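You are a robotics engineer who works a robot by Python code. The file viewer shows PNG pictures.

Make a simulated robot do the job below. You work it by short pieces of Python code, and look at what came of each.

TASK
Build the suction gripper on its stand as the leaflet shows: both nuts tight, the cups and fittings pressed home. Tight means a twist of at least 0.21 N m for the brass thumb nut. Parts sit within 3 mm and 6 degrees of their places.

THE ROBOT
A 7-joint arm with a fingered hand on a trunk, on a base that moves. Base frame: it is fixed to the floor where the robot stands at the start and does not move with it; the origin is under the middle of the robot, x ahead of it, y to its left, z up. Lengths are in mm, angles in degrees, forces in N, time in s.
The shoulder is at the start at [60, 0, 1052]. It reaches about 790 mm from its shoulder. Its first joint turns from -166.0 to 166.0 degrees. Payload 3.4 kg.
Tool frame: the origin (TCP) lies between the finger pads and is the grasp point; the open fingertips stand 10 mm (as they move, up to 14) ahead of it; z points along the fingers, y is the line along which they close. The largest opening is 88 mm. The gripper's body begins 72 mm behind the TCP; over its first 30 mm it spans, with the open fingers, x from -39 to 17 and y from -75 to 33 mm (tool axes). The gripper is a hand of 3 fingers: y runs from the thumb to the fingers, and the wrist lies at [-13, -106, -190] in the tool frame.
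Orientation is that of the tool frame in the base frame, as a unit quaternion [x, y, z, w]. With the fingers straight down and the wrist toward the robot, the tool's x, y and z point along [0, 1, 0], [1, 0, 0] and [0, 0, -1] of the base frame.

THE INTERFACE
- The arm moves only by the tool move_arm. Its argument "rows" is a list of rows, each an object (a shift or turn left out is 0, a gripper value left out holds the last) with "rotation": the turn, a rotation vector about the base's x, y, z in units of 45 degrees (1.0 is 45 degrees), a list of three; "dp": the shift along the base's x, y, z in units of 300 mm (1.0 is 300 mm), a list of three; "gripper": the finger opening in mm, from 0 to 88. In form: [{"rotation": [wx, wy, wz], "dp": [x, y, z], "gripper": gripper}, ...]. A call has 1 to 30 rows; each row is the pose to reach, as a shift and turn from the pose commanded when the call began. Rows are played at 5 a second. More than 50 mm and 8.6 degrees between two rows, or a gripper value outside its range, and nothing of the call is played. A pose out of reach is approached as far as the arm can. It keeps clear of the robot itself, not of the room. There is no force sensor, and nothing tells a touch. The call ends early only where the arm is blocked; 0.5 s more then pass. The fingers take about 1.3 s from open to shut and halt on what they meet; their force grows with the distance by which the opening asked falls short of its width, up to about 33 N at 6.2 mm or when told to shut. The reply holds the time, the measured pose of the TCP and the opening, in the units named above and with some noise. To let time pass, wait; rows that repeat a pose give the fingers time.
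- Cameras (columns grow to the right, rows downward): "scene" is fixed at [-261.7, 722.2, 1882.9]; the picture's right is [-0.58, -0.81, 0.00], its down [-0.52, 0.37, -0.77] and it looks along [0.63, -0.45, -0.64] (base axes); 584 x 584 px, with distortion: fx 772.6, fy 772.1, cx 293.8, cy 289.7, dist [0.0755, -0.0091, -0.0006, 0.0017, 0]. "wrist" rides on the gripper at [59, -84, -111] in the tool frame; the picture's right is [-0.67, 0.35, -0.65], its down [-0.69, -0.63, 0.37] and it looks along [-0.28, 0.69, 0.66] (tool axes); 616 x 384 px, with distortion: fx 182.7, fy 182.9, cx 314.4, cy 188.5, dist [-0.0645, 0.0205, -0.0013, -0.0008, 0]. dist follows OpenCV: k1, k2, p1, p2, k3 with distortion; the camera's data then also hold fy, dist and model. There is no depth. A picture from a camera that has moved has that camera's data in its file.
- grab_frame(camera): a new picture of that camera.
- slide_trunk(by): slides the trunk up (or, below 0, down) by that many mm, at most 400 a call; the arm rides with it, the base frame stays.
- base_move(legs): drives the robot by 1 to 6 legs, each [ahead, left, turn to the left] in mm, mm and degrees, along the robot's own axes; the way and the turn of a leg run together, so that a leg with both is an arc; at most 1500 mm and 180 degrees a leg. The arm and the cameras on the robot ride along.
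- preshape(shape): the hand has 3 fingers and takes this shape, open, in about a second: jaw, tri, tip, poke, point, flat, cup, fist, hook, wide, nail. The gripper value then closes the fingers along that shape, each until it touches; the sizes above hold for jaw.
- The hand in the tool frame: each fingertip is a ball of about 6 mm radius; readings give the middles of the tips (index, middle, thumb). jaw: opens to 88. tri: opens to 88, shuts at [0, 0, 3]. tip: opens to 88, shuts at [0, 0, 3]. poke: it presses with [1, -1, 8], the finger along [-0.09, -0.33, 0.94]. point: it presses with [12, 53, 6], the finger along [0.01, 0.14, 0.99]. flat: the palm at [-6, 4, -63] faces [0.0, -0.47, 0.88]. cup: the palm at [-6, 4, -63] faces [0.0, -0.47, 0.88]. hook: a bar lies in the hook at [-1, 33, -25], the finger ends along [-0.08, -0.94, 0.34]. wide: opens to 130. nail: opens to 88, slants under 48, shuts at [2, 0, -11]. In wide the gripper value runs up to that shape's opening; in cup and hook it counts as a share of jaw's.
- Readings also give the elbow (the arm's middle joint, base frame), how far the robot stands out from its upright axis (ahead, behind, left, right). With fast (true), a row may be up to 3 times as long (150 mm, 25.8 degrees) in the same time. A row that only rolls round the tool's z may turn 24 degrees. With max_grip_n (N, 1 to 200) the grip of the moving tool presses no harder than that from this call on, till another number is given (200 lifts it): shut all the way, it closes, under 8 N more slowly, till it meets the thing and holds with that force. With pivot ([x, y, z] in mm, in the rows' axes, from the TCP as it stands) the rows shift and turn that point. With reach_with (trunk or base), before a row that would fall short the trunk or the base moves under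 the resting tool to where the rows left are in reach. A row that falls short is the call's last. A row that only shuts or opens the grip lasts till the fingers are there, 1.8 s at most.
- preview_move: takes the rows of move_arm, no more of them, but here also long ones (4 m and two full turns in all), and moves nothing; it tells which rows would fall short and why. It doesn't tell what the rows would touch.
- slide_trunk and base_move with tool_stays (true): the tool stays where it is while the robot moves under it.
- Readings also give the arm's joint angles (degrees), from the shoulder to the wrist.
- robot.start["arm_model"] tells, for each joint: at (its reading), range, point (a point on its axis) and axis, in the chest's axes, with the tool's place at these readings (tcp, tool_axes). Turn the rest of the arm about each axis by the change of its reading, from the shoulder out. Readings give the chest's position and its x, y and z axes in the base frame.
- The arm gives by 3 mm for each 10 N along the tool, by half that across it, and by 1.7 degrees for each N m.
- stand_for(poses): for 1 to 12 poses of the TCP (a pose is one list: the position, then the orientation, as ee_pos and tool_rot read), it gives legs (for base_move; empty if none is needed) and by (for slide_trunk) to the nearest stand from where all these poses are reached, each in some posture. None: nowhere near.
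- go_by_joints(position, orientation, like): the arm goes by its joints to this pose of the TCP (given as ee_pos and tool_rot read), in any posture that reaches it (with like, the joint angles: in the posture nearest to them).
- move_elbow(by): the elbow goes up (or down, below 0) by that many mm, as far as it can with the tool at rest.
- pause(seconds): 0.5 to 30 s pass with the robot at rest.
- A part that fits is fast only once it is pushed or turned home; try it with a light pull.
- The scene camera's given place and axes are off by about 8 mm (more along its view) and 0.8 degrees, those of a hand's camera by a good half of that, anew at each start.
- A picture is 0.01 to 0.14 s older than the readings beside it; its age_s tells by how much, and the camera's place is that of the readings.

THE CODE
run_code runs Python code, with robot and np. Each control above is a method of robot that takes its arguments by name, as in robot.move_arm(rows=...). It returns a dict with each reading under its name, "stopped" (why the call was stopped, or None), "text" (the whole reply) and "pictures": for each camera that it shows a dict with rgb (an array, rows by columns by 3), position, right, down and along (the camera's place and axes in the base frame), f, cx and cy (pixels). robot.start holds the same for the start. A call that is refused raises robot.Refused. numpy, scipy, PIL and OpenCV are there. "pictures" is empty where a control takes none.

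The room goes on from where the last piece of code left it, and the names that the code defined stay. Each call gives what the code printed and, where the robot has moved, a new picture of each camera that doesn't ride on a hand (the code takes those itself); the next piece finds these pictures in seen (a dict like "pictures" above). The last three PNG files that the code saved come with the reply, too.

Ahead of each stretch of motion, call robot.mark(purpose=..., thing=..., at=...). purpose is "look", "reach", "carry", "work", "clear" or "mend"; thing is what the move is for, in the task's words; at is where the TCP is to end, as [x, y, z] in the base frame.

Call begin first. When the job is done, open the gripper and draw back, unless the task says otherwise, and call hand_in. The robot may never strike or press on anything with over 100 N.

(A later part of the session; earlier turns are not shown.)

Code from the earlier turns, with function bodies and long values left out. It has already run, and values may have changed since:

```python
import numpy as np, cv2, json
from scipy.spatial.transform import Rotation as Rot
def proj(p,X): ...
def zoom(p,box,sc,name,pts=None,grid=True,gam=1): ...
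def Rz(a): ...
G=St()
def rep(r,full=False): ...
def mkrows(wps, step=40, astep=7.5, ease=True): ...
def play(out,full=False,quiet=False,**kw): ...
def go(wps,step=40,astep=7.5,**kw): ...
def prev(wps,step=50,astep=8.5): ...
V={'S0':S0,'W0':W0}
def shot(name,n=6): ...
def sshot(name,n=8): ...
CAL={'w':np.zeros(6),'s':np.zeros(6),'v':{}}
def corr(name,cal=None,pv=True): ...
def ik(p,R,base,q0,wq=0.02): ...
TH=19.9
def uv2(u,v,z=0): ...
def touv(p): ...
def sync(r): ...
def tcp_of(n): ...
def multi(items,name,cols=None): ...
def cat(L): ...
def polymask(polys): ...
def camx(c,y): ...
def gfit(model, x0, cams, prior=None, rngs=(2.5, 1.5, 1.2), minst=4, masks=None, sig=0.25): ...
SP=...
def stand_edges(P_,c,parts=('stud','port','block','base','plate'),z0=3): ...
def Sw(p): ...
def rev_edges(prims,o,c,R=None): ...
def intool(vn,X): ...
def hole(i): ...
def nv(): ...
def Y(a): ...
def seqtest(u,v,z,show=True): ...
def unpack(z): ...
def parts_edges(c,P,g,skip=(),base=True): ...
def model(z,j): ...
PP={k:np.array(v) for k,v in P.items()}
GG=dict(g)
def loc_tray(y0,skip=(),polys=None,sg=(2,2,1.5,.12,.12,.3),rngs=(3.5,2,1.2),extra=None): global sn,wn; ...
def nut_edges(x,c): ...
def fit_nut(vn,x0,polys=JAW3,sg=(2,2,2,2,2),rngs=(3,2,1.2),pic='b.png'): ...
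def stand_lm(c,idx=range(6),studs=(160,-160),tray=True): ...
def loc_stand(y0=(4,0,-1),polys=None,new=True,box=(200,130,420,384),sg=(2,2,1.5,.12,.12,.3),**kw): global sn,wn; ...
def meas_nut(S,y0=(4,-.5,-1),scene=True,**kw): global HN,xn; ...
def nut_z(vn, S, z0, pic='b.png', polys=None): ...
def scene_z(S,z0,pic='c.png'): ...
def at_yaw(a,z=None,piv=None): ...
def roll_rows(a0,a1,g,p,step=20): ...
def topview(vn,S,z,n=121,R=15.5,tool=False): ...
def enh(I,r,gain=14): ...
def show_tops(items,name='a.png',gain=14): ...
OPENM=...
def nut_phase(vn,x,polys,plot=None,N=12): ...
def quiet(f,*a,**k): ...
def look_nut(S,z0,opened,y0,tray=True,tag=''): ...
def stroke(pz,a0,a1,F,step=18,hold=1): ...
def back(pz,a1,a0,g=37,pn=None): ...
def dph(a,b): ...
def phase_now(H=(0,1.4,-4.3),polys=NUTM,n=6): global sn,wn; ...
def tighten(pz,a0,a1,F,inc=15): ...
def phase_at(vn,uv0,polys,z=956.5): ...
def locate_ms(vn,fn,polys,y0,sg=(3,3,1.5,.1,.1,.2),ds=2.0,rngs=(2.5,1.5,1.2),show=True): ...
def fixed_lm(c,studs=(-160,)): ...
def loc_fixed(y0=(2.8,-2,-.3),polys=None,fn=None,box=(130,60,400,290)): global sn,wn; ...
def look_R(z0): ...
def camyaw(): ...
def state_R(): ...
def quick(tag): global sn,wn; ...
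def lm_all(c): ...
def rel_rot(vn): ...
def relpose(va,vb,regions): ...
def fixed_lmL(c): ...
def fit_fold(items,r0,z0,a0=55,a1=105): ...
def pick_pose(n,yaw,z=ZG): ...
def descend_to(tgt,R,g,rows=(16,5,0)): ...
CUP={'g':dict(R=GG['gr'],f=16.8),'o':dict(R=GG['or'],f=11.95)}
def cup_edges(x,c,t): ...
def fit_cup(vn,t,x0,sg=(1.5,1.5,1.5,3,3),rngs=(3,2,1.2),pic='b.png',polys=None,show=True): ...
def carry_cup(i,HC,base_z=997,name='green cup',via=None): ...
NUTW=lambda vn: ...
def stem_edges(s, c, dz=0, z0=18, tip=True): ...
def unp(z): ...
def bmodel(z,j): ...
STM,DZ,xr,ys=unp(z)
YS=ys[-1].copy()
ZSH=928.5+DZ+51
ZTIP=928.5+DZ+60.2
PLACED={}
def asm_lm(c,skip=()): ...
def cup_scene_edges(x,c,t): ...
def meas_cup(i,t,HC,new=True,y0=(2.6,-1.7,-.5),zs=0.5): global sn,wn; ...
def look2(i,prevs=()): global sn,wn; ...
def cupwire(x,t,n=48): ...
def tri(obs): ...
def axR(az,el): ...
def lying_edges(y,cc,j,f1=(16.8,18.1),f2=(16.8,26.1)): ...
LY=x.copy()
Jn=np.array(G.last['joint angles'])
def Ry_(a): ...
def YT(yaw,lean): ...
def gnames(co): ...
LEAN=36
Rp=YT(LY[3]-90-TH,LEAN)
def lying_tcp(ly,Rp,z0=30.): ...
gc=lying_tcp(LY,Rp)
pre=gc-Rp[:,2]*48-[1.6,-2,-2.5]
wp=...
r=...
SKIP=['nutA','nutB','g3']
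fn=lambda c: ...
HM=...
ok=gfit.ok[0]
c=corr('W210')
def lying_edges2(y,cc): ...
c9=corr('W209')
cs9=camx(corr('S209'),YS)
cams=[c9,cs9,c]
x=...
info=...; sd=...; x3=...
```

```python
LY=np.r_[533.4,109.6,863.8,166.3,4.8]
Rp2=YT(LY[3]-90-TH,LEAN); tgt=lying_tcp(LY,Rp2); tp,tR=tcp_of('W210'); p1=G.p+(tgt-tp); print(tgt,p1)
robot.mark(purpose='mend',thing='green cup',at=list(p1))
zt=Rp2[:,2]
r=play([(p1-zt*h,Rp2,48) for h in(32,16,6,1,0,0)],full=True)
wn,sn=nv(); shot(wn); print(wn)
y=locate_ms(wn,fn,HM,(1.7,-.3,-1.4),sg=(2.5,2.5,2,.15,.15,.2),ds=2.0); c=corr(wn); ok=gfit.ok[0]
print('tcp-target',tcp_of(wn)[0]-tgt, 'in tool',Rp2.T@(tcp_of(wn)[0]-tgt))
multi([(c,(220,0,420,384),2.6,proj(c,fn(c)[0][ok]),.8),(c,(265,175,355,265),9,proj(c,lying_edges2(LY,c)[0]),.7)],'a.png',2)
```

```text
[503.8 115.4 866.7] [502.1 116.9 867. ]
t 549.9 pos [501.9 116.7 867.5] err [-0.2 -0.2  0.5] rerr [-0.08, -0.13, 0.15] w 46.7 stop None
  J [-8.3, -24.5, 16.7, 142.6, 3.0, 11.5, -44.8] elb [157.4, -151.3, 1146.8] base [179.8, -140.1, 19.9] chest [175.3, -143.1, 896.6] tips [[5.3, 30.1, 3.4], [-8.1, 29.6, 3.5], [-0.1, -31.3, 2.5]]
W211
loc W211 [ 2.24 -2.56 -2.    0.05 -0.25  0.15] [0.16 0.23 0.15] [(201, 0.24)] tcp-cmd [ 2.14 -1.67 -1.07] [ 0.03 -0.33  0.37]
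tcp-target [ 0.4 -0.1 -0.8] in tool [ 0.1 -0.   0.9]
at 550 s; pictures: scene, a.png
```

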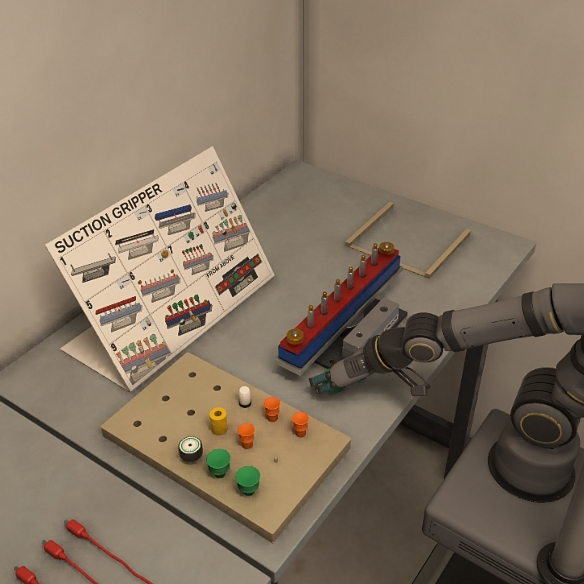

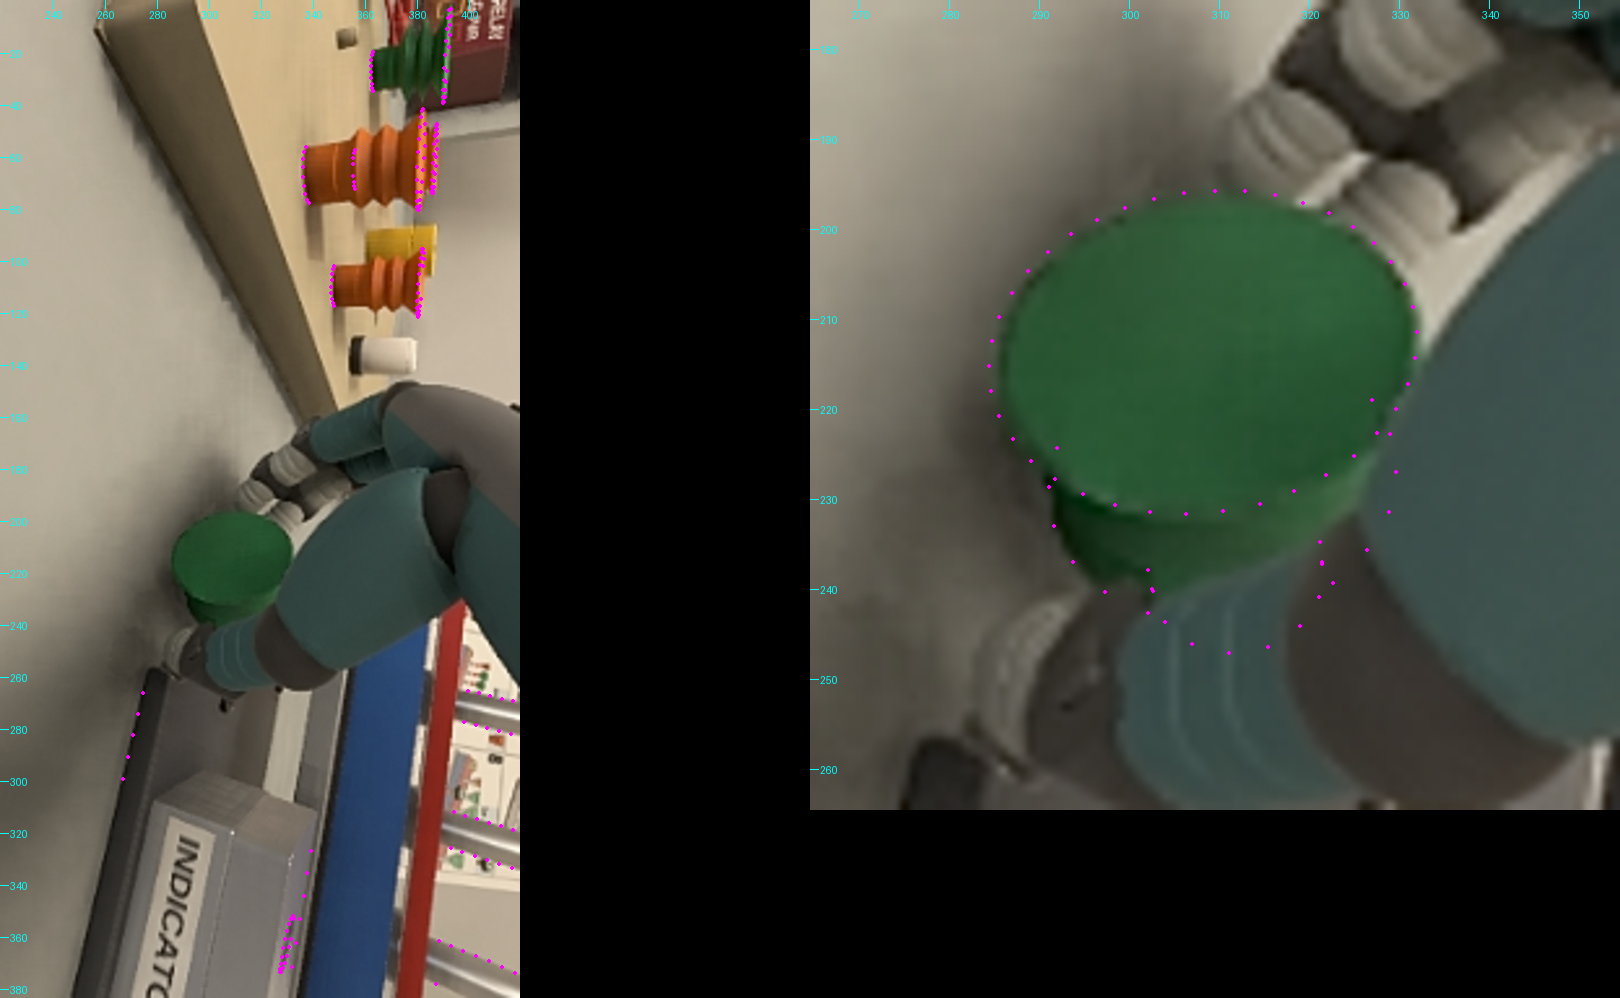

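```python
r=play([(G.p,G.R,28)],full=True,max_grip_n=4)
r=play([(G.p,G.R,28)]*2,full=True)
wn,sn=nv(); shot(wn); print(wn); CAL['v'][wn]=CAL['v']['W211'].copy()
y=locate_ms(wn,fn,HM,CAL['v']['W211'][:3],sg=(2.5,2.5,2,.15,.15,.2),ds=1.0); c=corr(wn)
zoom(c,(265,175,355,265),9,'a.png',pts=proj(c,lying_edges2(LY,c)[0]),gam=.7)
```

```text
t 551.3 pos [501.8 116.9 867.7] err [-0.3 -0.   0.7] rerr [-0.12, -0.13, 0.26] w 29.7 stop None
  J [-8.3, -24.6, 16.8, 142.6, 3.0, 11.5, -44.7] elb [157.4, -151.3, 1146.8] base [179.8, -140.1, 19.9] chest [175.3, -143.0, 896.6] tips [[4.6, 18.9, 3.1], [-9.3, 22.0, 3.4], [0.5, -21.0, 2.3]]
t 552.3 pos [501.8 116.8 867.6] err [-0.3 -0.1  0.6] rerr [-0.12, -0.13, 0.26] w 29.0 stop None
  J [-8.3, -24.6, 16.8, 142.6, 3.0, 11.5, -44.8] elb [157.4, -151.3, 1146.8] base [179.8, -140.1, 19.9] chest [175.3, -143.1, 896.6] tips [[4.8, 18.5, 3.3], [-9.9, 21.5, 4.4], [0.5, -21.0, 2.3]]
W212
loc W212 [ 2.21 -2.56 -1.97  0.04 -0.23  0.14] [0.16 0.22 0.16] [(196, 0.23)] tcp-cmd [ 2.01 -1.58 -1.03] [ 0.02 -0.34  0.38]
at 552 s; pictures: scene, a.png
```

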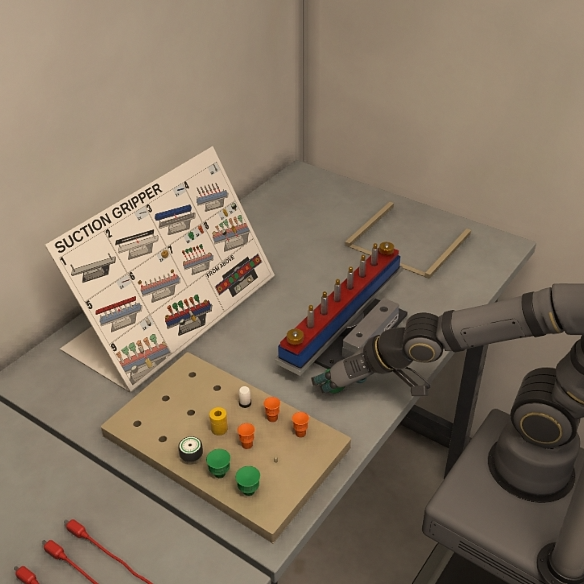

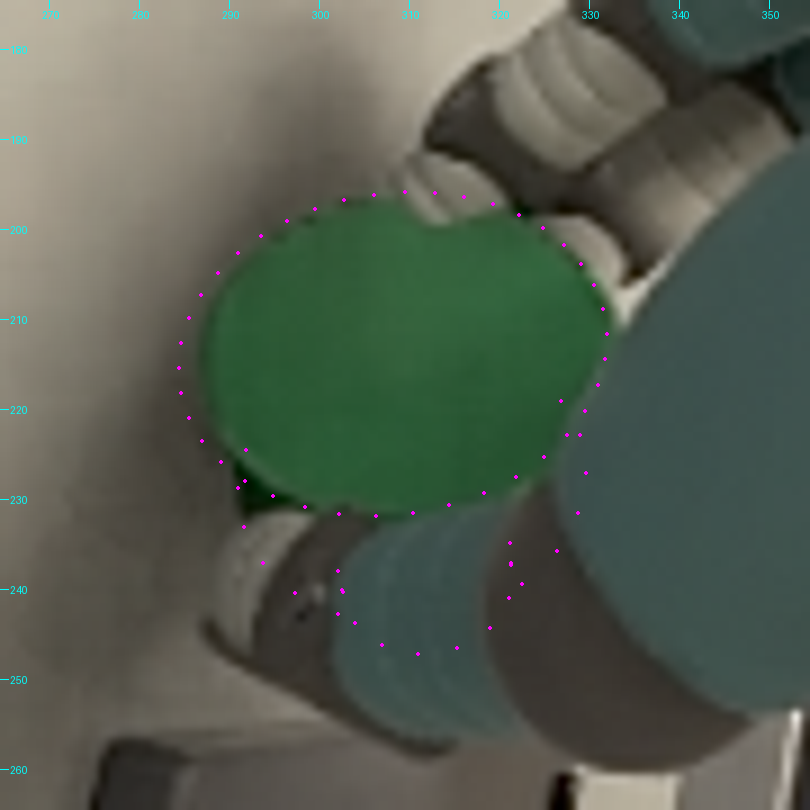

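```python
p1=G.p.copy(); Rl=G.R.copy()
robot.mark(purpose='carry',thing='green cup',at=[*STM[5,:2],1015])
r=play([(p1+[0,0,h],Rl,28) for h in(4,14,32,50,50)],full=True)
wn,sn=nv(); shot(wn); sshot(sn); print(wn)
y=locate_ms(wn,fn,HM,CAL['v']['W211'][:3],sg=(2.5,2.5,2,.15,.15,.2),ds=1.5); c=corr(wn)
tp2,tR2=tcp_of('W212'); tp,tR=tcp_of(wn)
x0=np.r_[LY[:3]+tp-tp2,LY[3:]]
RIMM=[[(284,232),(305,230),(322,229),(331,213),(326,203),(318,202),(305,200),(305,190),(313,178),(345,155),(380,140),(616,130),(616,384),(490,384),(345,265),(284,252)]]
x,sd,info=gfit(lambda y,j:(c,)+lying_edges2(y,c),x0,[c],prior=lambda y:(y-x0)/np.array([2,2,2,5,5]),masks=[polymask(RIMM)],rngs=(3,2,1.2)); print(x0,x,sd,info)
cs=camx(corr(sn),YS); u,v=proj(cs,x[None,:3])[0].astype(int)
multi([(c,(265,175,355,265),8,proj(c,lying_edges2(x,c)[0]),.7),(cs,(u-25,v-25,u+35,v+35),12,proj(cs,lying_edges2(x,cs)[0]),.7)],'a.png',2)
```

```text
t 553.9 pos [502.1 115.6 916.4] err [-0.  -1.3 -0.6] rerr [-0.12, -0.13, 0.26] w 27.1 stop None
  J [-10.5, -28.5, 13.3, 136.2, 3.4, 22.0, -46.3] elb [149.3, -165.6, 1143.2] base [179.8, -140.1, 19.9] chest [175.3, -143.1, 896.6] tips [[4.8, 18.5, 3.3], [-8.3, 19.7, 4.8], [-0.8, -22.6, 2.4]]
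W213
loc W213 [ 1.6  -1.15 -2.08 -0.04 -0.15  0.1 ] [0.11 0.15 0.17] [(240, 0.18)] tcp-cmd [ 1.58 -2.85 -2.27] [-0.   -0.24  0.21]
[533.  108.3 912.6 166.3   4.8] [532.5 107.1 910.5 166.4  11.4] [1.5 1.1 1.1 0.9 1.5] [(14, 0.11)]
at 554 s; pictures: scene, a.png
```

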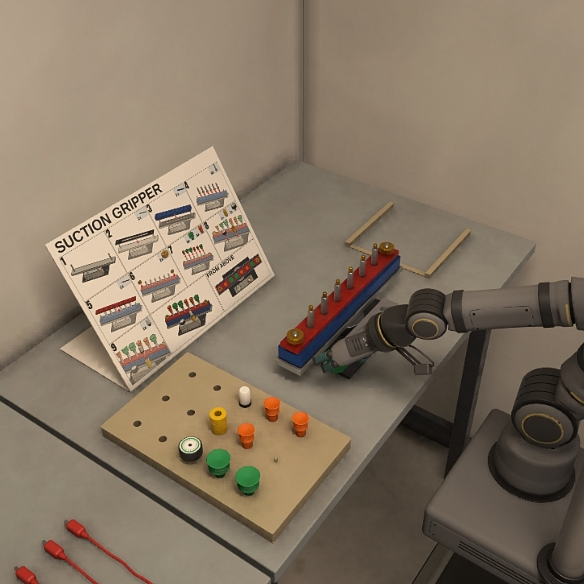

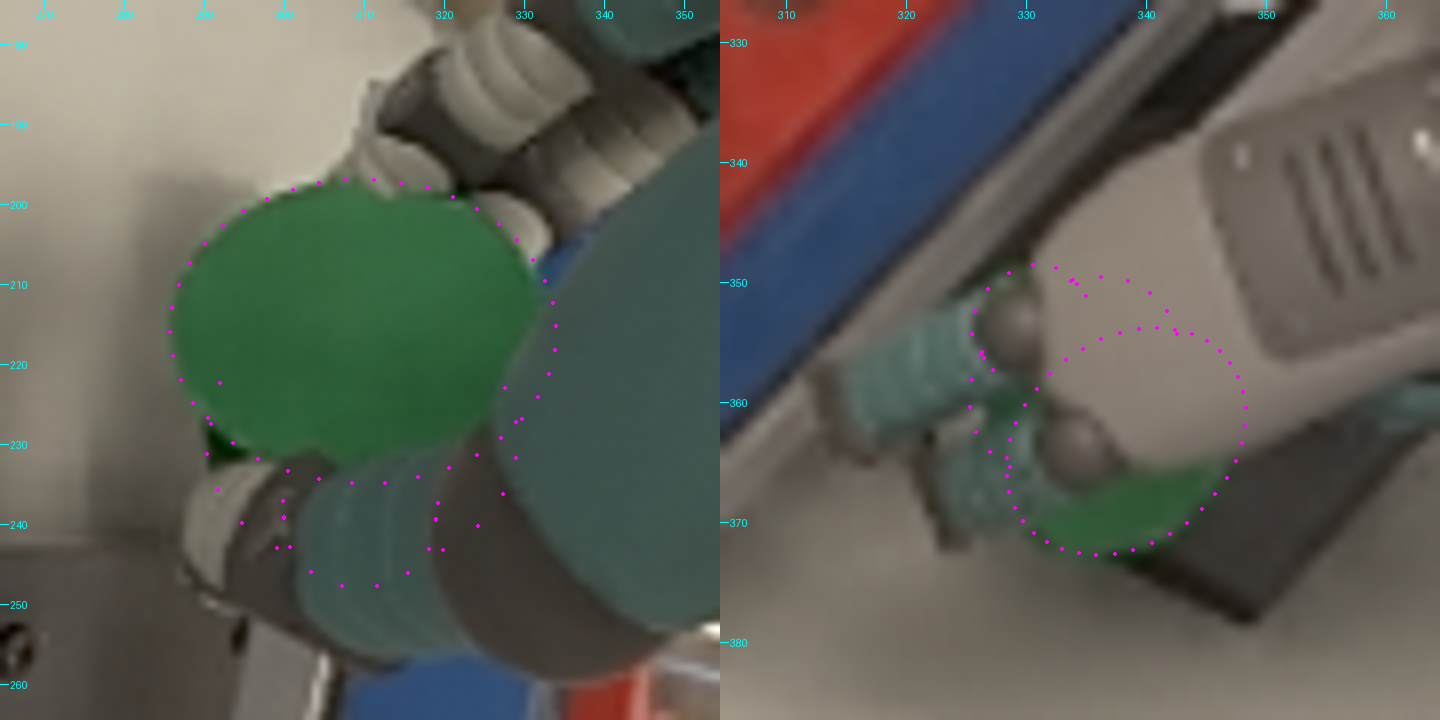

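```python
xe=(x+x0)/2; xe[4]=7
HC=(intool(wn,xe[:3]),tR.T@axR(xe[3],xe[4])[:,2]); print(HC, np.degrees(np.arctan2(-HC[1][2],HC[1][0])))
def upright(yaw,a):
    Rr=YT(yaw,-(90-np.degrees(np.arctan2(-a[2],a[0])))); w_=np.cross(Rr@a,[0,0,1.]); return Rot.from_rotvec(w_).as_matrix()@Rr
R2=upright(10,HC[1]); p2=np.array([*STM[5,:2],1000])-R2@HC[0]-[1.8,-1.8,-2]; print(p2,R2@HC[1])
wp=[(uv2(510,-85,958),YT(52,26),28),(uv2(533,-185,1015),YT(32,-8),28),(p2+Rz(TH)@[-14,30,10],YT(14,-39),28),(p2+Rz(TH)@[-3,6,4],R2,28),(p2,R2,28),(p2,R2,28)]
prev(wp)
q=np.array(G.last['joint angles']); BASE=(179.8,-140.1,19.9,896.6)
for p_,R_,g_ in mkrows(wp)[::2]:
    q,e=ik(p_,R_,BASE,q); print(np.round(touv(p_)),q.round(0),round(e,1),'base',np.round(touv(p_+R_@HC[0])))
```

```text
(array([-22.1,   0.6,  20.2]), array([ 0.7,  0. , -0.7])) 43.238049188147556
[ 661.4  -96.4 1031.9] [0. 0. 1.]
every row is in reach
fingertips at the last pose, as now bent (base frame): [[673.0, -83.0, 1033.0], [680.0, -90.0, 1022.0], [640.0, -106.0, 1029.0]]
[511. -73. 938.] [-12. -30.   9. 132.   6.  31. -48.] 0.0 base [535. -90. 932.]
[ 514. -102.  968.] [-12. -27.   0. 123.  12.  44. -49.] 0.0 base [ 535. -119.  956.]
[ 522. -135.  986.] [-10. -22.  -8. 114.  18.  54. -49.] 0.0 base [ 539. -153.  970.]
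[ 529. -168. 1006.] [ -8. -16. -15. 105.  25.  65. -48.] 0.0 base [ 542. -185.  984.]
[ 541. -205. 1020.] [ -4.  -7. -23.  96.  34.  75. -47.] 0.0 base [ 550. -219.  995.]
[ 558. -245. 1031.] [  4.   3. -28.  86.  47.  85. -46.] 0.0 base [ 563. -255. 1003.]
[ 575. -286. 1042.] [ 14.  14. -28.  76.  58.  95. -39.] 0.0 base [ 577. -290. 1012.]
[ 586. -310. 1036.] [ 22.  20. -25.  73.  65.  98. -36.] 0.0 base [ 587. -310. 1006.]
[ 589. -316. 1032.] [ 25.  21. -22.  72.  64.  97. -36.] 0.0 base [ 590. -316. 1002.]
at 554 s; pictures: scene
```

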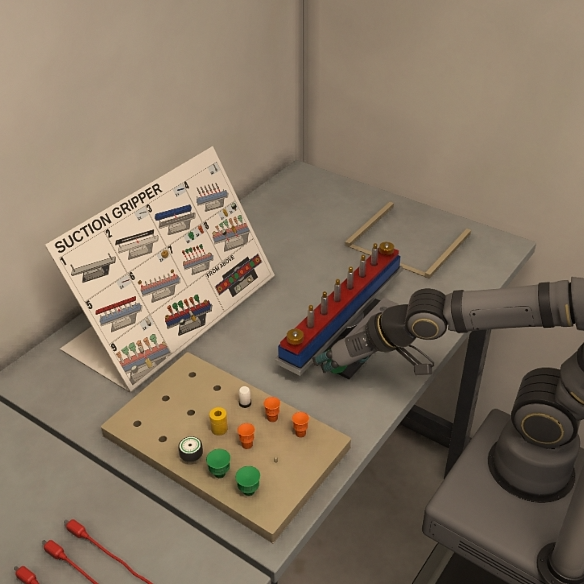

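```python
r=go(wp,step=35,astep=6.5,full=True)
wn,sn=nv(); shot(wn); sshot(sn); print(wn)
cs=camx(corr(sn),YS); u,v=proj(cs,np.array([[*STM[5,:2],1005]]))[0].astype(int)
multi([(V[wn],(255,165,375,285),6,None,.7),(cs,(u-30,v-35,u+30,v+25),12,None,.7)],'a.png',2); zoom(V[wn],(0,0,616,384),1.8,'b.png',gam=.8)
```

```text
t 558.4 pos [ 662.2  -96.6 1031.3] err [ 0.8 -0.2 -0.6] rerr [0.17, 0.01, -0.34] w 26.0 stop None
  J [16.2, 24.0, -34.9, 71.1, 69.7, 99.8, -37.4] elb [367.2, -134.1, 1124.9] base [179.8, -140.1, 19.9] chest [178.0, -142.9, 898.0] tips [[4.8, 19.1, 2.6], [-9.0, 19.8, 2.7], [0.3, -21.3, 3.1]]
W214
at 558 s; pictures: scene, a.png, b.png
```

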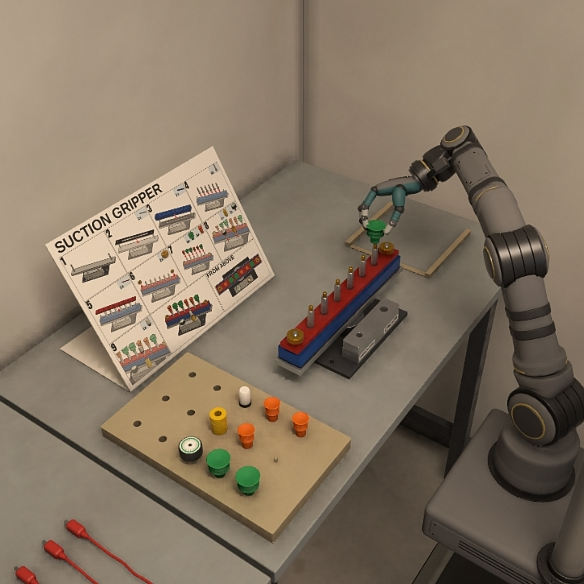

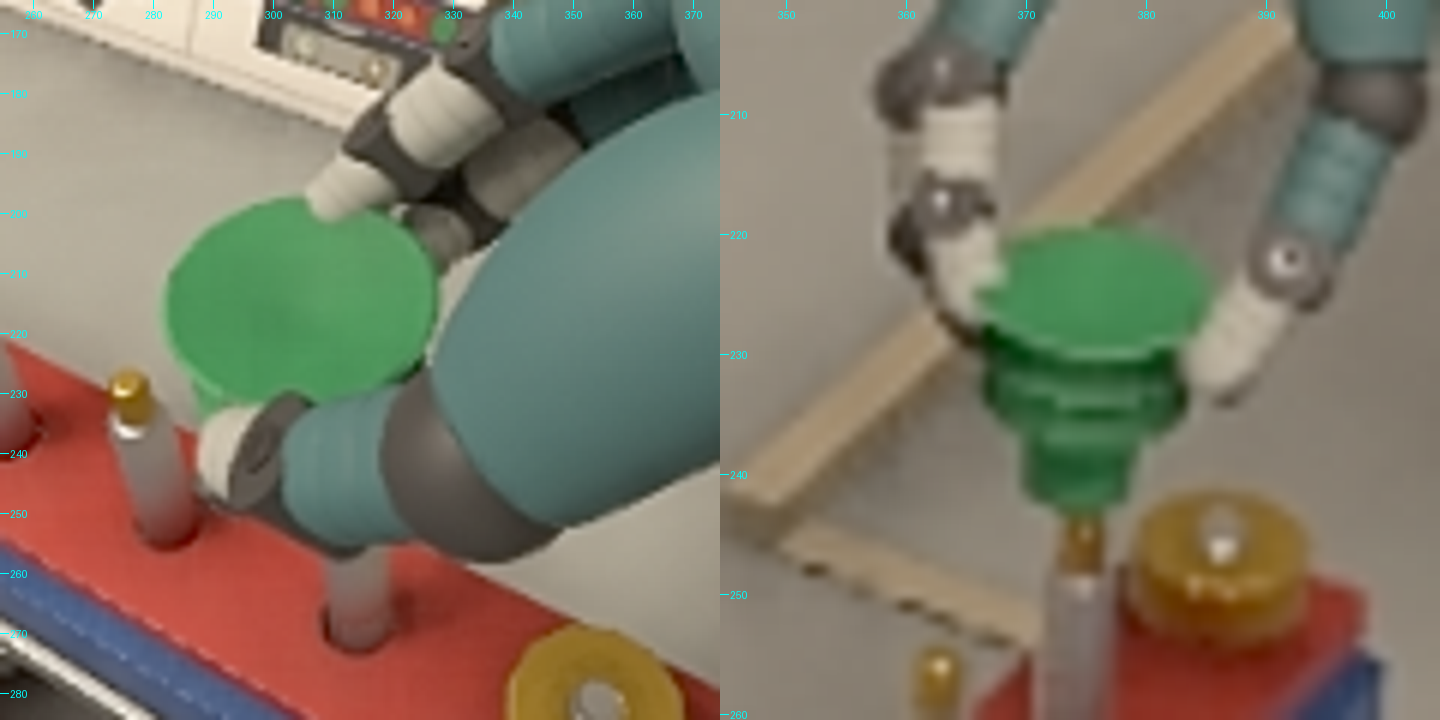

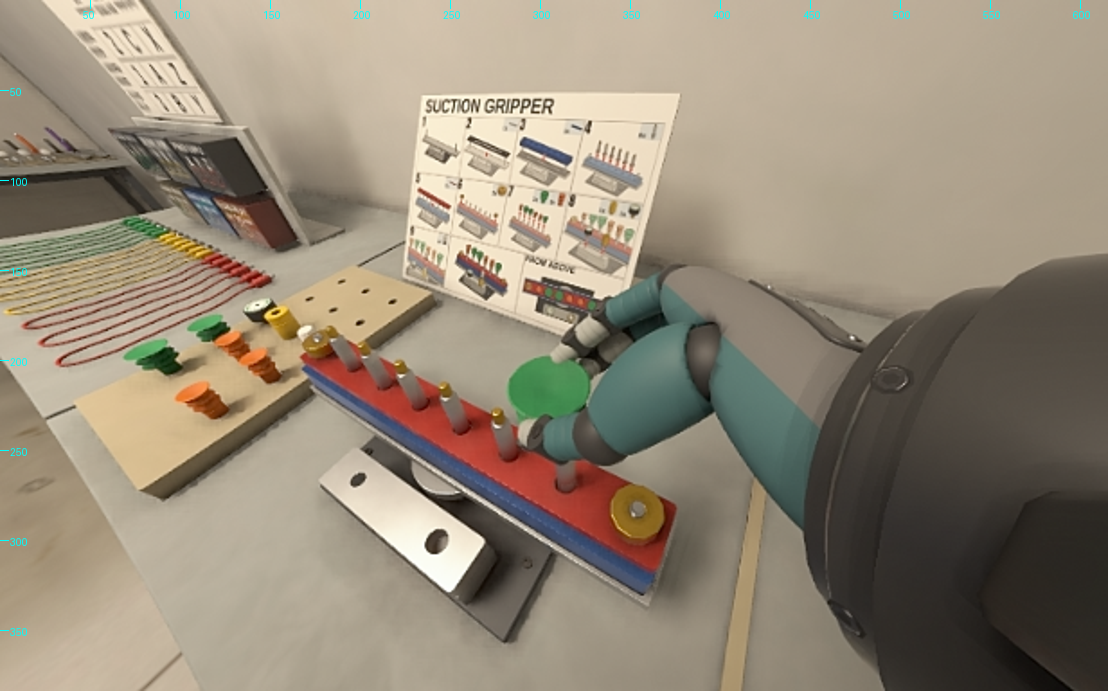

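```python
HM2=[[(283,238),(292,230),(305,228),(322,228),(329,214),(326,205),(318,201),(303,202),(303,190),(313,178),(335,160),(380,140),(616,130),(616,384),(490,384),(462,345),(443,295),(415,265),(397,238),(345,262),(310,260),(284,250)]]
CB2=[[(278,192),(330,192),(330,240),(278,240)]]
def meas_cup2(i,t,x0,y0=(2,-1.5,-1),polys=HM2,loc=True,sg=(3,3,4,6,6),rngs=(3,2,1.2)):
    if loc: locate_ms(wn,lambda c:asm_lm(c,[i]),list(polys)+CB2,y0,sg=(2,2,1.5,.15,.15,.2),ds=1.5)
    c=corr(wn); cs=camx(corr(sn),YS); g=CUP[t]; cams=[c,cs]; x0=np.array(x0,float)
    def E_(y,j):
        R=Rot.from_rotvec(np.radians([y[3],y[4],0])).as_matrix()
        pr=[('circ',g['R'],37.2,48),('side',g['f'],26.1,40,100,5)] if j==0 else [('circ',g['R'],37.2,30),('near',8.85,0,80,10),('cyl',8.85,1.5,8,3),('side',g['f'],18.1,50,90,4)]
        return (cams[j],)+rev_edges(pr,y[:3],cams[j],R)
    x,sd,info=gfit(E_,x0,cams,prior=lambda y:(y-x0)/np.array(sg),masks=[polymask(polys),None],rngs=rngs); oks=gfit.ok
    with np.printoptions(precision=2): print('base-stem',x[:2]-STM[i,:2],'above shoulder %.2f'%(x[2]-ZSH),'tilt',x[3:],'sd',sd,info,'in tool',intool(wn,x[:3]))
    u,v=proj(cs,x[None,:3])[0].astype(int)
    multi([(c,(265,180,355,270),8,np.vstack([proj(c,E_(x,0)[1][oks[0]]),proj(c,stem_edges(STM[i],c,DZ)[0]),proj(c,stem_edges(STM[i-1],c,DZ)[0])]),.7),(cs,(u-25,v-28,u+25,v+22),14,np.vstack([proj(cs,E_(x,1)[1][oks[1]]),proj(cs,stem_edges(STM[i],cs,DZ)[0][::3])]),.7)],'a.png',2)
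    return x
x=meas_cup2(5,'g',[*STM[5,:2],995,0,0])
```

```text
loc W214 [ 2.55 -1.14 -2.23 -0.04 -0.01 -0.05] [0.23 0.19 0.19] [(287, 0.15)] tcp-cmd [ 1.77 -1.07 -2.7 ] [ 0.08  0.08 -0.47]
base-stem [-0.98  3.43] above shoulder 18.95 tilt [0.73 0.05] sd [0.23 0.2  0.1  0.41 0.37] [(20, 0.15), (49, 0.11)] in tool [-21.52   1.12  23.46]
at 558 s; pictures: a.png
```

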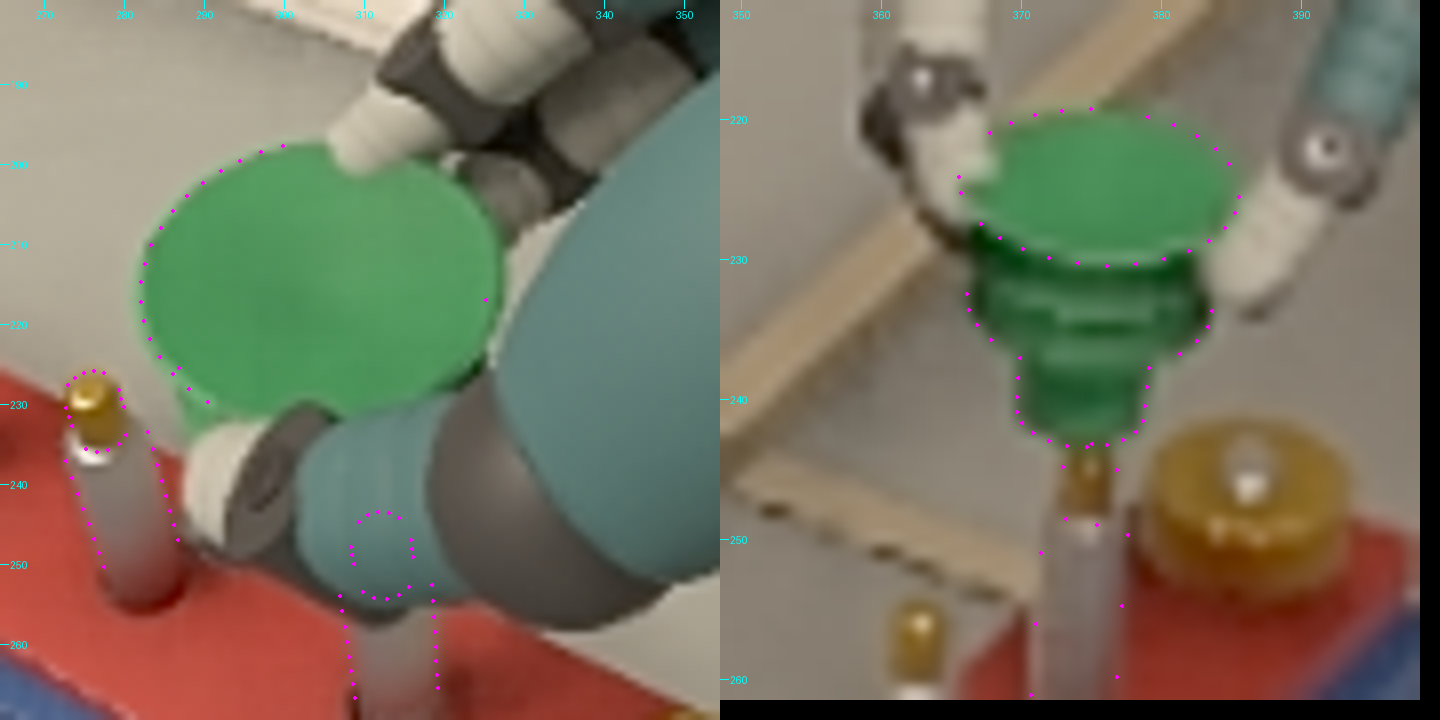

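```python
def tips_in(x,vn,tips=None):
    tp,tR=tcp_of(vn); T=np.array(G.last['fingertips'] if tips is None else tips)-[.3,-1.6,0]; W=tp+T@tR.T
    R=Rot.from_rotvec(np.radians([x[3],x[4],0])).as_matrix(); L=(W-x[:3])@R
    return np.c_[np.hypot(L[:,0],L[:,1]),L[:,2],np.degrees(np.arctan2(L[:,1],L[:,0]))]
print(tips_in(x,wn))
print('W206',tips_in(np.array([664.3,-98,983.1,5.9,4.3]),'W206',[[4.9, 14.5, 1.7], [-8.9, 18.4, 2.4], [0.6, -18.5, 1.9]]))
c0=corr(sn)
def sc_lm(cc,skip=()): return cat([stem_edges(STM[i],cc,DZ,tip=(i not in skip and i not in PLACED)) for i in range(2,6)])
ys,sd,info=gfit(lambda y,j:(camx(c0,y),)+sc_lm(camx(c0,y),[5]),YS,[c0],prior=lambda y:(y-YS)/np.array([1,1,1,.001,.001,.001]),rngs=(1.5,1.2)); print(YS,ys,sd,info)
```

```text
[[  19.9   33.2   37.9]
 [  21.4   23.1   11.6]
 [  20.7   29.7 -151.1]]
W206 [[  18.    23.    83.6]
 [  19.3   23.8   38.6]
 [  18.9   24.1 -147.8]]
[ 0.4 -0.2 -0.2  0.   0.  -0. ] [ 0.1 -0.  -0.   0.   0.  -0. ] [0.6 0.5 0.6 0.  0.  0. ] [(99, 0.19)]
at 558 s; pictures: none, as the robot has not moved
```

```python
dxy=np.r_[STM[5,:2]-x[:2],0]+[-.15,.1,0]; p1=G.p+dxy; Rl=G.R.copy(); xb=x.copy()
robot.mark(purpose='carry',thing='green cup',at=list(p1-[0,0,15]))
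r=play([(G.p+dxy*.7-[0,0,1],Rl,28),(p1-[0,0,3.5],Rl,28),(p1-[0,0,5],Rl,28),(p1-[0,0,5],Rl,28)],full=True)
wn,sn=nv(); shot(wn); sshot(sn); print(wn)
x=meas_cup2(5,'g',[*STM[5,:2],992.5,0.7,0],y0=(2.5,-1.1,-2.2),sg=(2,2,2,3,3),rngs=(2,1.5,1.2)); print(tips_in(x,wn))
```

```text
t 559.3 pos [ 661.7  -99.8 1027.9] err [-0.5 -0.1  1. ] rerr [0.17, 0.01, -0.34] w 26.0 stop None
  J [16.5, 24.2, -34.9, 71.6, 69.7, 99.9, -38.2] elb [367.0, -134.5, 1124.9] base [179.8, -140.1, 19.9] chest [178.0, -142.9, 898.0] tips [[4.8, 19.1, 2.6], [-9.0, 19.8, 2.7], [0.3, -21.3, 3.1]]
W215
loc W215 [ 1.53 -0.9  -2.26  0.06  0.07 -0.11] [0.22 0.18 0.18] [(285, 0.11)] tcp-cmd [ 0.77 -0.7  -1.17] [ 0.17  0.03 -0.44]
base-stem [-1.    0.27] above shoulder 15.54 tilt [ 0.22 -0.08] sd [0.24 0.2  0.1  0.42 0.39] [(21, 0.17), (50, 0.11)] in tool [-21.68   1.1   23.23]
[[  19.8   33.2   37.9]
 [  21.3   23.1   11.7]
 [  20.8   29.6 -151. ]]
at 559 s; pictures: scene, a.png
```

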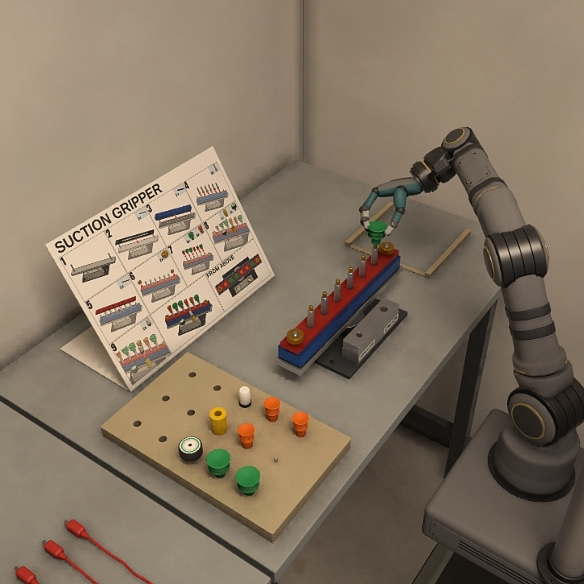

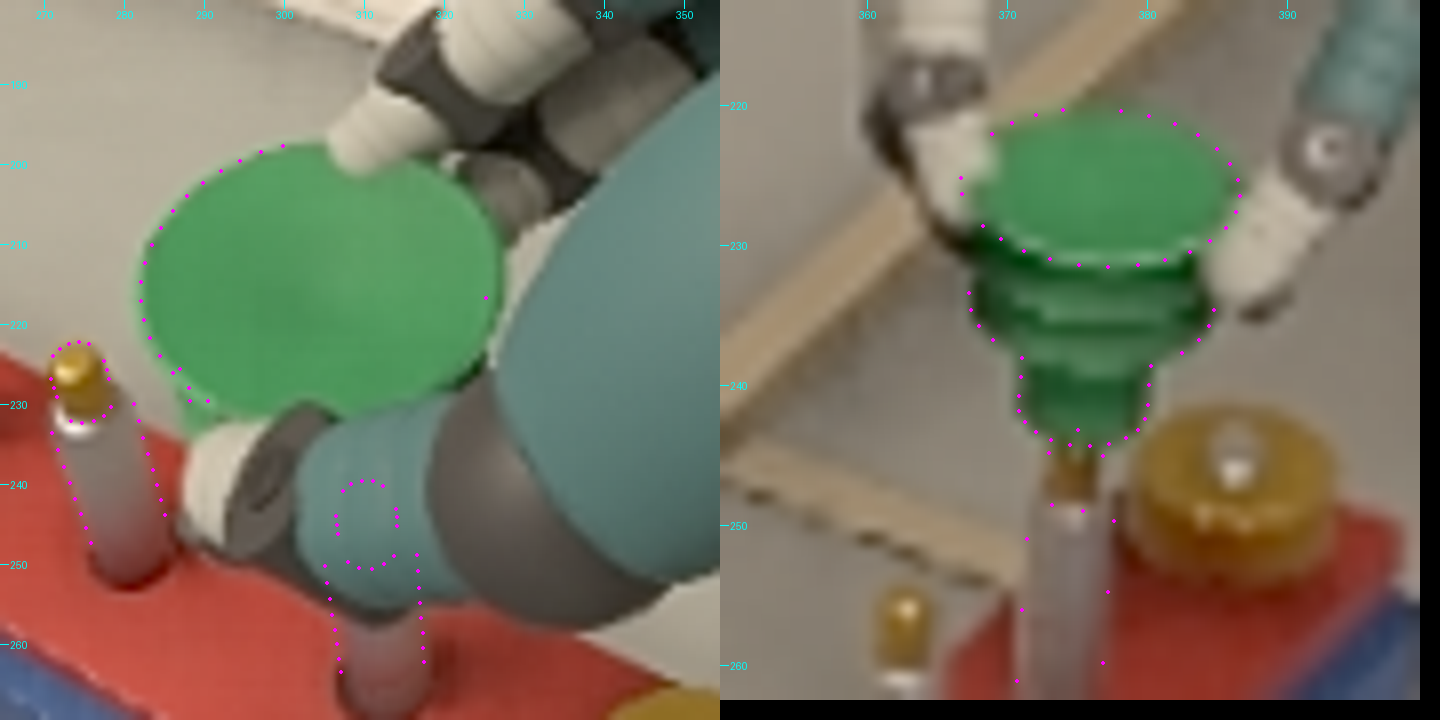

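```python
p1=G.p+[0.6,-0.2,0]
r=play([(p1-[0,0,h],Rl,28) for h in(3,6,8.5,10,10)],full=True)
wn,sn=nv(); shot(wn); sshot(sn); print(wn)
x=meas_cup2(5,'g',[*STM[5,:2],983.5,0.2,0],y0=(2,-1,-2.2),sg=(2,2,3,4,4),rngs=(2.5,1.5,1.2)); print(tips_in(x,wn))
```

```text
t 560.5 pos [ 662.9  -99.4 1016.2] err [ 0.1  0.5 -0.7] rerr [0.17, 0.01, -0.34] w 26.1 stop None
  J [16.2, 24.2, -34.7, 73.6, 69.3, 98.8, -39.8] elb [369.9, -133.0, 1122.1] base [179.8, -140.1, 19.9] chest [178.0, -142.9, 898.0] tips [[4.8, 19.1, 2.6], [-9.0, 19.8, 2.7], [0.6, -20.3, 2.9]]
W216
loc W216 [ 2.1  -1.59 -2.05 -0.04  0.09 -0.01] [0.22 0.18 0.18] [(281, 0.12)] tcp-cmd [ 0.84 -0.08 -1.76] [ 0.16  0.03 -0.43]
base-stem [ 0.38 -0.56] above shoulder 10.85 tilt [ 3.28 -3.21] sd [0.35 0.5  0.23 1.02 0.79] [(6, 0.27), (27, 0.35)] in tool [-18.34   1.14  18.14]
[[  22.    25.7   42.2]
 [  22.    15.7   17. ]
 [  18.2   25.4 -157.3]]
at 561 s; pictures: scene, a.png
```

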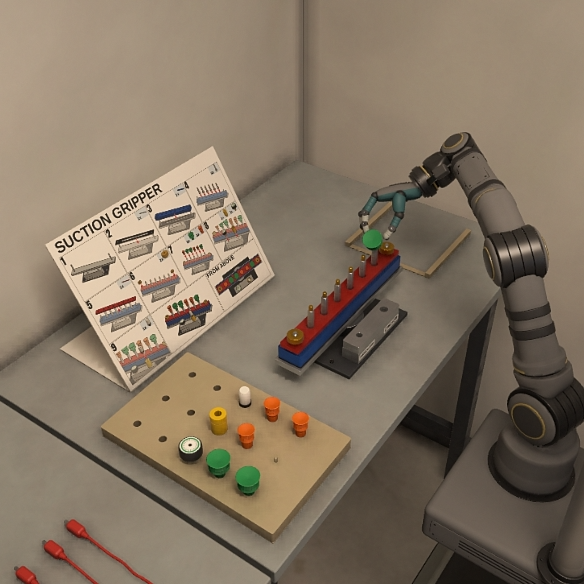

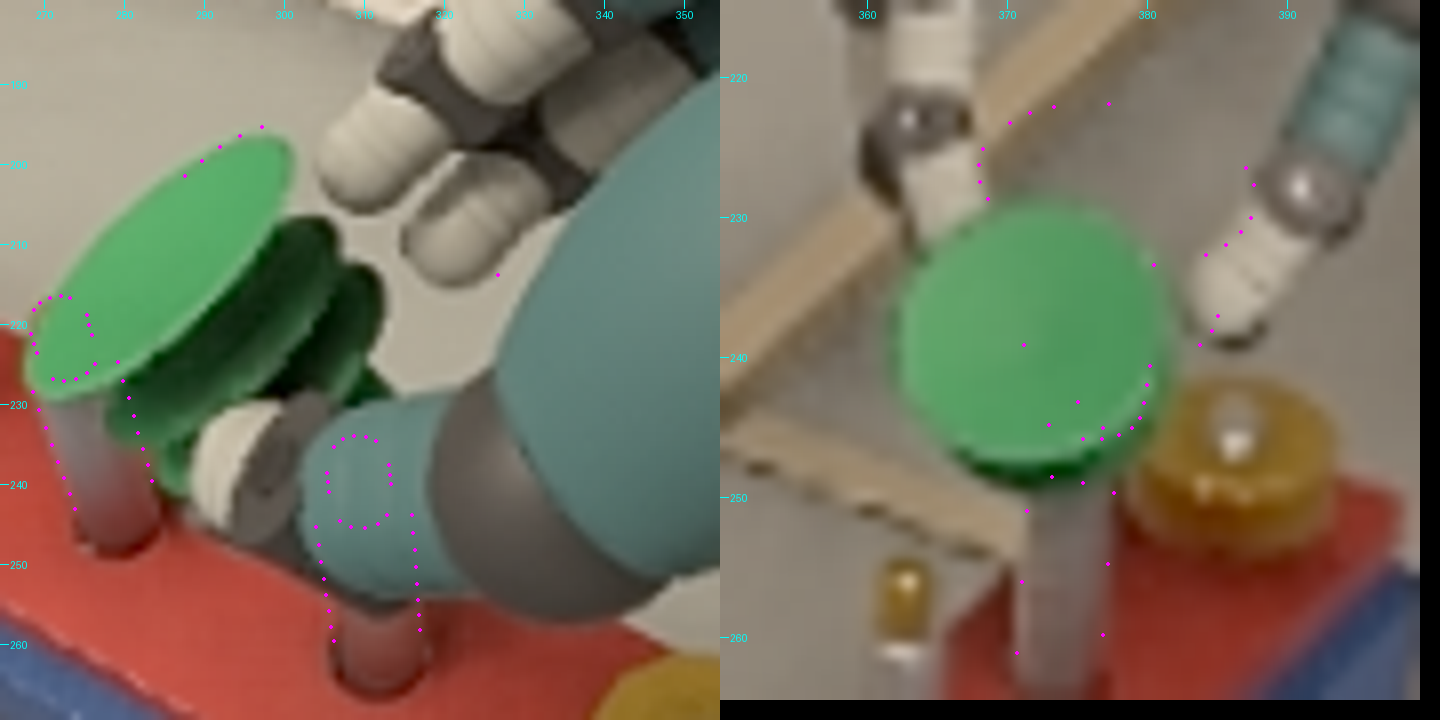

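```python
wn,sn=nv(); shot(wn); sshot(sn,16); print(wn); CAL['v'][wn]=CAL['v']['W216'].copy()
HM3=[[(288,238),(292,229),(305,228),(322,228),(329,216),(314,216),(303,206),(303,192),(313,178),(335,160),(380,140),(616,130),(616,384),(490,384),(462,345),(443,295),(415,265),(397,238),(345,262),(310,260),(286,250)]]
locate_ms(wn,lambda c:asm_lm(c,[5,4]),HM3+[[(265,192),(330,192),(330,245),(265,245)]],CAL['v']['W216'][:3],sg=(2,2,1.5,.15,.15,.2),ds=1.0)
c=corr(wn); cs=camx(corr(sn),YS); cams=[c,cs]
rimc=tri([(c,(284.5,212.5)),(cs,(371.7,238.3))]); d=rimc-[*STM[5,:2],984]; print(rimc,d)
x0=np.r_[rimc-d/np.linalg.norm(d)*37.2,np.degrees(np.arctan2(d[1],d[0])),np.degrees(np.arcsin(d[2]/np.linalg.norm(d)))]
def E3(y,j):
    pr=[('circ',19.02,37.2,48),('near',16.8,26.1,95,20),('near',16.8,18.1,95,20)] if j==0 else [('circ',19.02,37.2,40)]
    return (cams[j],)+rev_edges(pr,y[:3],cams[j],axR(y[3],y[4]))
x,sd,info=gfit(E3,x0,cams,prior=lambda y:(y-x0)/np.array([5,5,5,15,15]),masks=[polymask(HM3),None],rngs=(4,3,2,1.2)); print(x0,x,sd,info); oks=gfit.ok
Rx=axR(x[3],x[4]); print('tip top in cup',Rx.T@([*STM[5,:2],ZTIP]-x[:3]),'shoulder in cup',Rx.T@([*STM[5,:2],ZSH]-x[:3]),'base-stem',x[:3]-[*STM[5,:2],ZSH])
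W_=rev_edges([('circ',8.85,0,24),('circ',8.85,12,24)],x[:3],c,Rx)[0]
multi([(c,(255,185,335,265),10,np.vstack([proj(c,E3(x,0)[1][oks[0]]),proj(c,W_),proj(c,stem_edges(STM[5],c,DZ)[0])]),.6),(cs,(352,218,396,262),18,proj(cs,E3(x,1)[1]),.7)],'a.png',2)
TX=x.copy()
```

```text
W217
loc W217 [ 2.04 -1.57 -2.17 -0.03  0.09 -0.02] [0.22 0.2  0.2 ] [(263, 0.11)] tcp-cmd [ 0.79 -0.03 -1.86] [ 0.18  0.03 -0.44]
[ 653.7  -80.  1014.5] [-10.3  18.2  30.5]
[664.1 -98.3 983.8 119.4  55.6] [664.6 -98.3 984.4 120.2  54. ] [0.1 0.2 0.2 0.3 0.2] [(71, 0.11), (39, 0.35)]
tip top in cup [0.4 1.6 2.9] shoulder in cup [ 0.4 -3.8 -4.5] base-stem [ 0.6 -0.1  5.9]
at 561 s; pictures: a.png
```

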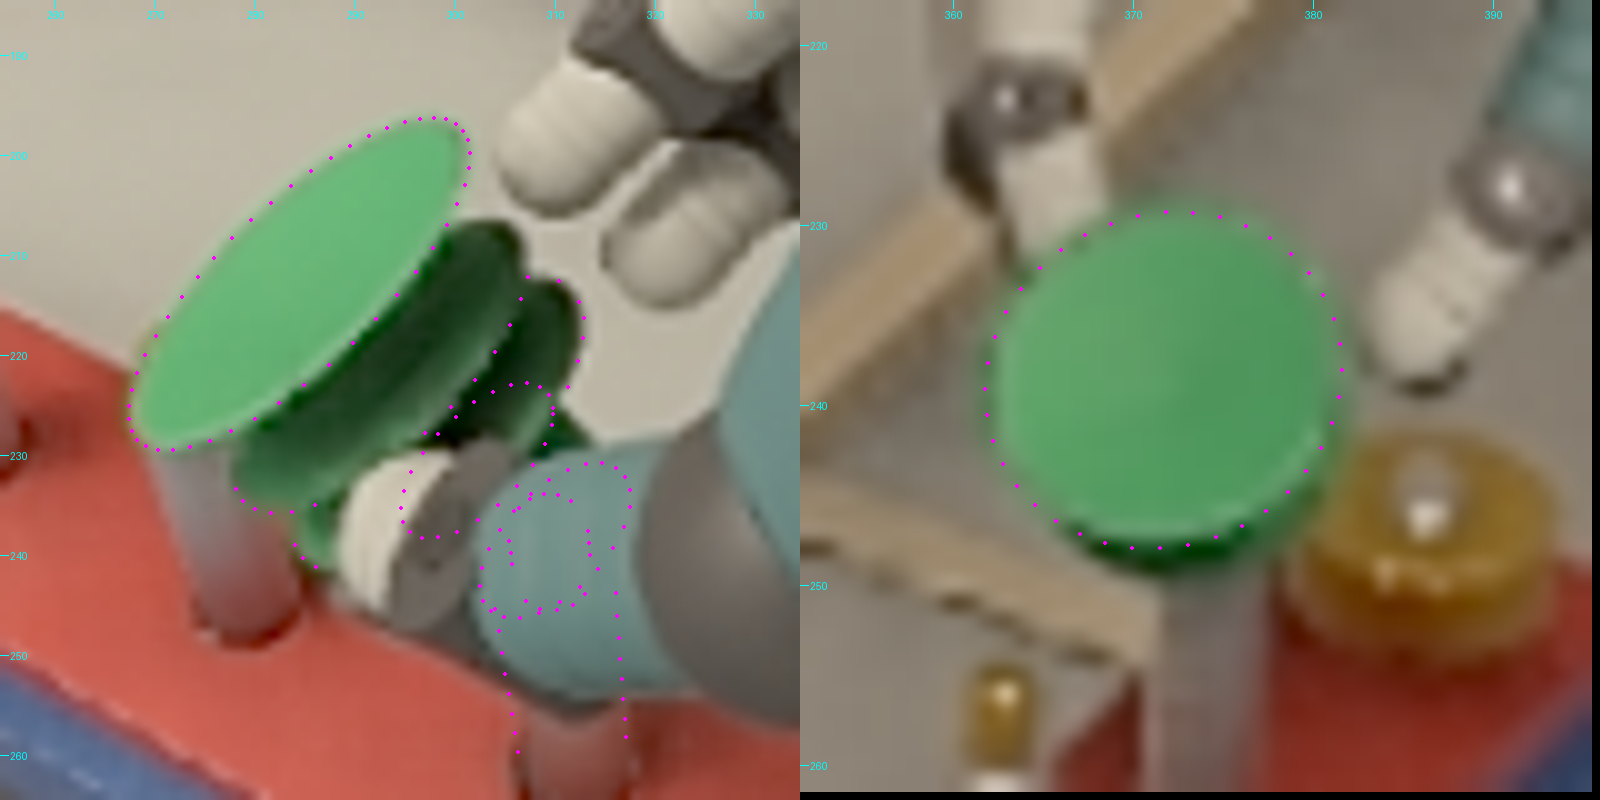

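```python
CC=np.array([-1.7,1.3,0]); ac=axR(TX[3],TX[4])[:,2]; yawc=TX[3]-90-TH; leanc=90-TX[4]
Rg=YT(yawc,leanc); tgt=TX[:3]+ac*24.8-Rg@CC; off=np.array([1.4,-1.0,-1.6]); pg=tgt-off; print(tgt,G.p,Rg[:,2]@ac)
tp,tR=tcp_of(wn); T=np.array(G.last['fingertips'])-[.3,-1.6,0]; L=(tp+T@tR.T-TX[:3])@axR(TX[3],TX[4]); print('tips in cup',np.c_[np.hypot(L[:,0],L[:,1]),L[:,2]])
robot.mark(purpose='mend',thing='green cup',at=list(pg))
wp=[(G.p,G.R,40),(G.p+[0,0,1.5],G.R,52),(G.p*.6+pg*.4+[0,0,12],YT(yawc,-12),52),(pg-Rg[:,2]*8,YT(yawc,leanc-6),52),(pg-Rg[:,2]*2,Rg,50),(pg,Rg,50),(pg,Rg,50)]
prev(wp)
q=np.array(G.last['joint angles'])
for p_,R_,g_ in mkrows(wp)[::3]:
    q,e=ik(p_,R_,BASE,q); print(np.round(touv(p_)),q.round(0),round(e,1),'cam',np.round(touv(p_+R_@[58,-85,-112])))
```

```text
[ 655.4  -85.2 1003.4] [ 662.8  -99.9 1016.9] -1.0
tips in cup [[24.9 28.3]
 [26.4 14.6]
 [25.6 24.3]]
every row is in reach
fingertips at the last pose, as now bent (base frame): [[669.0, -73.0, 999.0], [675.0, -82.0, 1007.0], [637.0, -96.0, 1002.0]]
[ 589. -320. 1017.] [ 19.  23. -31.  74.  67.  98. -40.] 0.0 cam [ 512. -376. 1136.]
[ 589. -317. 1021.] [ 14.  16. -31.  76.  56.  90. -43.] 0.0 cam [ 507. -344. 1146.]
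[ 588. -312. 1024.] [  6.   5. -27.  82.  36.  74. -43.] 0.0 cam [ 498. -295. 1146.]
[ 587. -305. 1018.] [  2.  -6. -17.  93.  11.  57. -36.] 0.0 cam [ 490. -246. 1119.]
[ 585. -297. 1011.] [  5. -13.  -3. 105. -17.  44. -20.] 0.0 cam [ 483. -208. 1079.]
[ 586. -302. 1005.] [  6. -14.   1. 109. -26.  41. -15.] 0.0 cam [ 483. -206. 1062.]
at 561 s; pictures: scene
```

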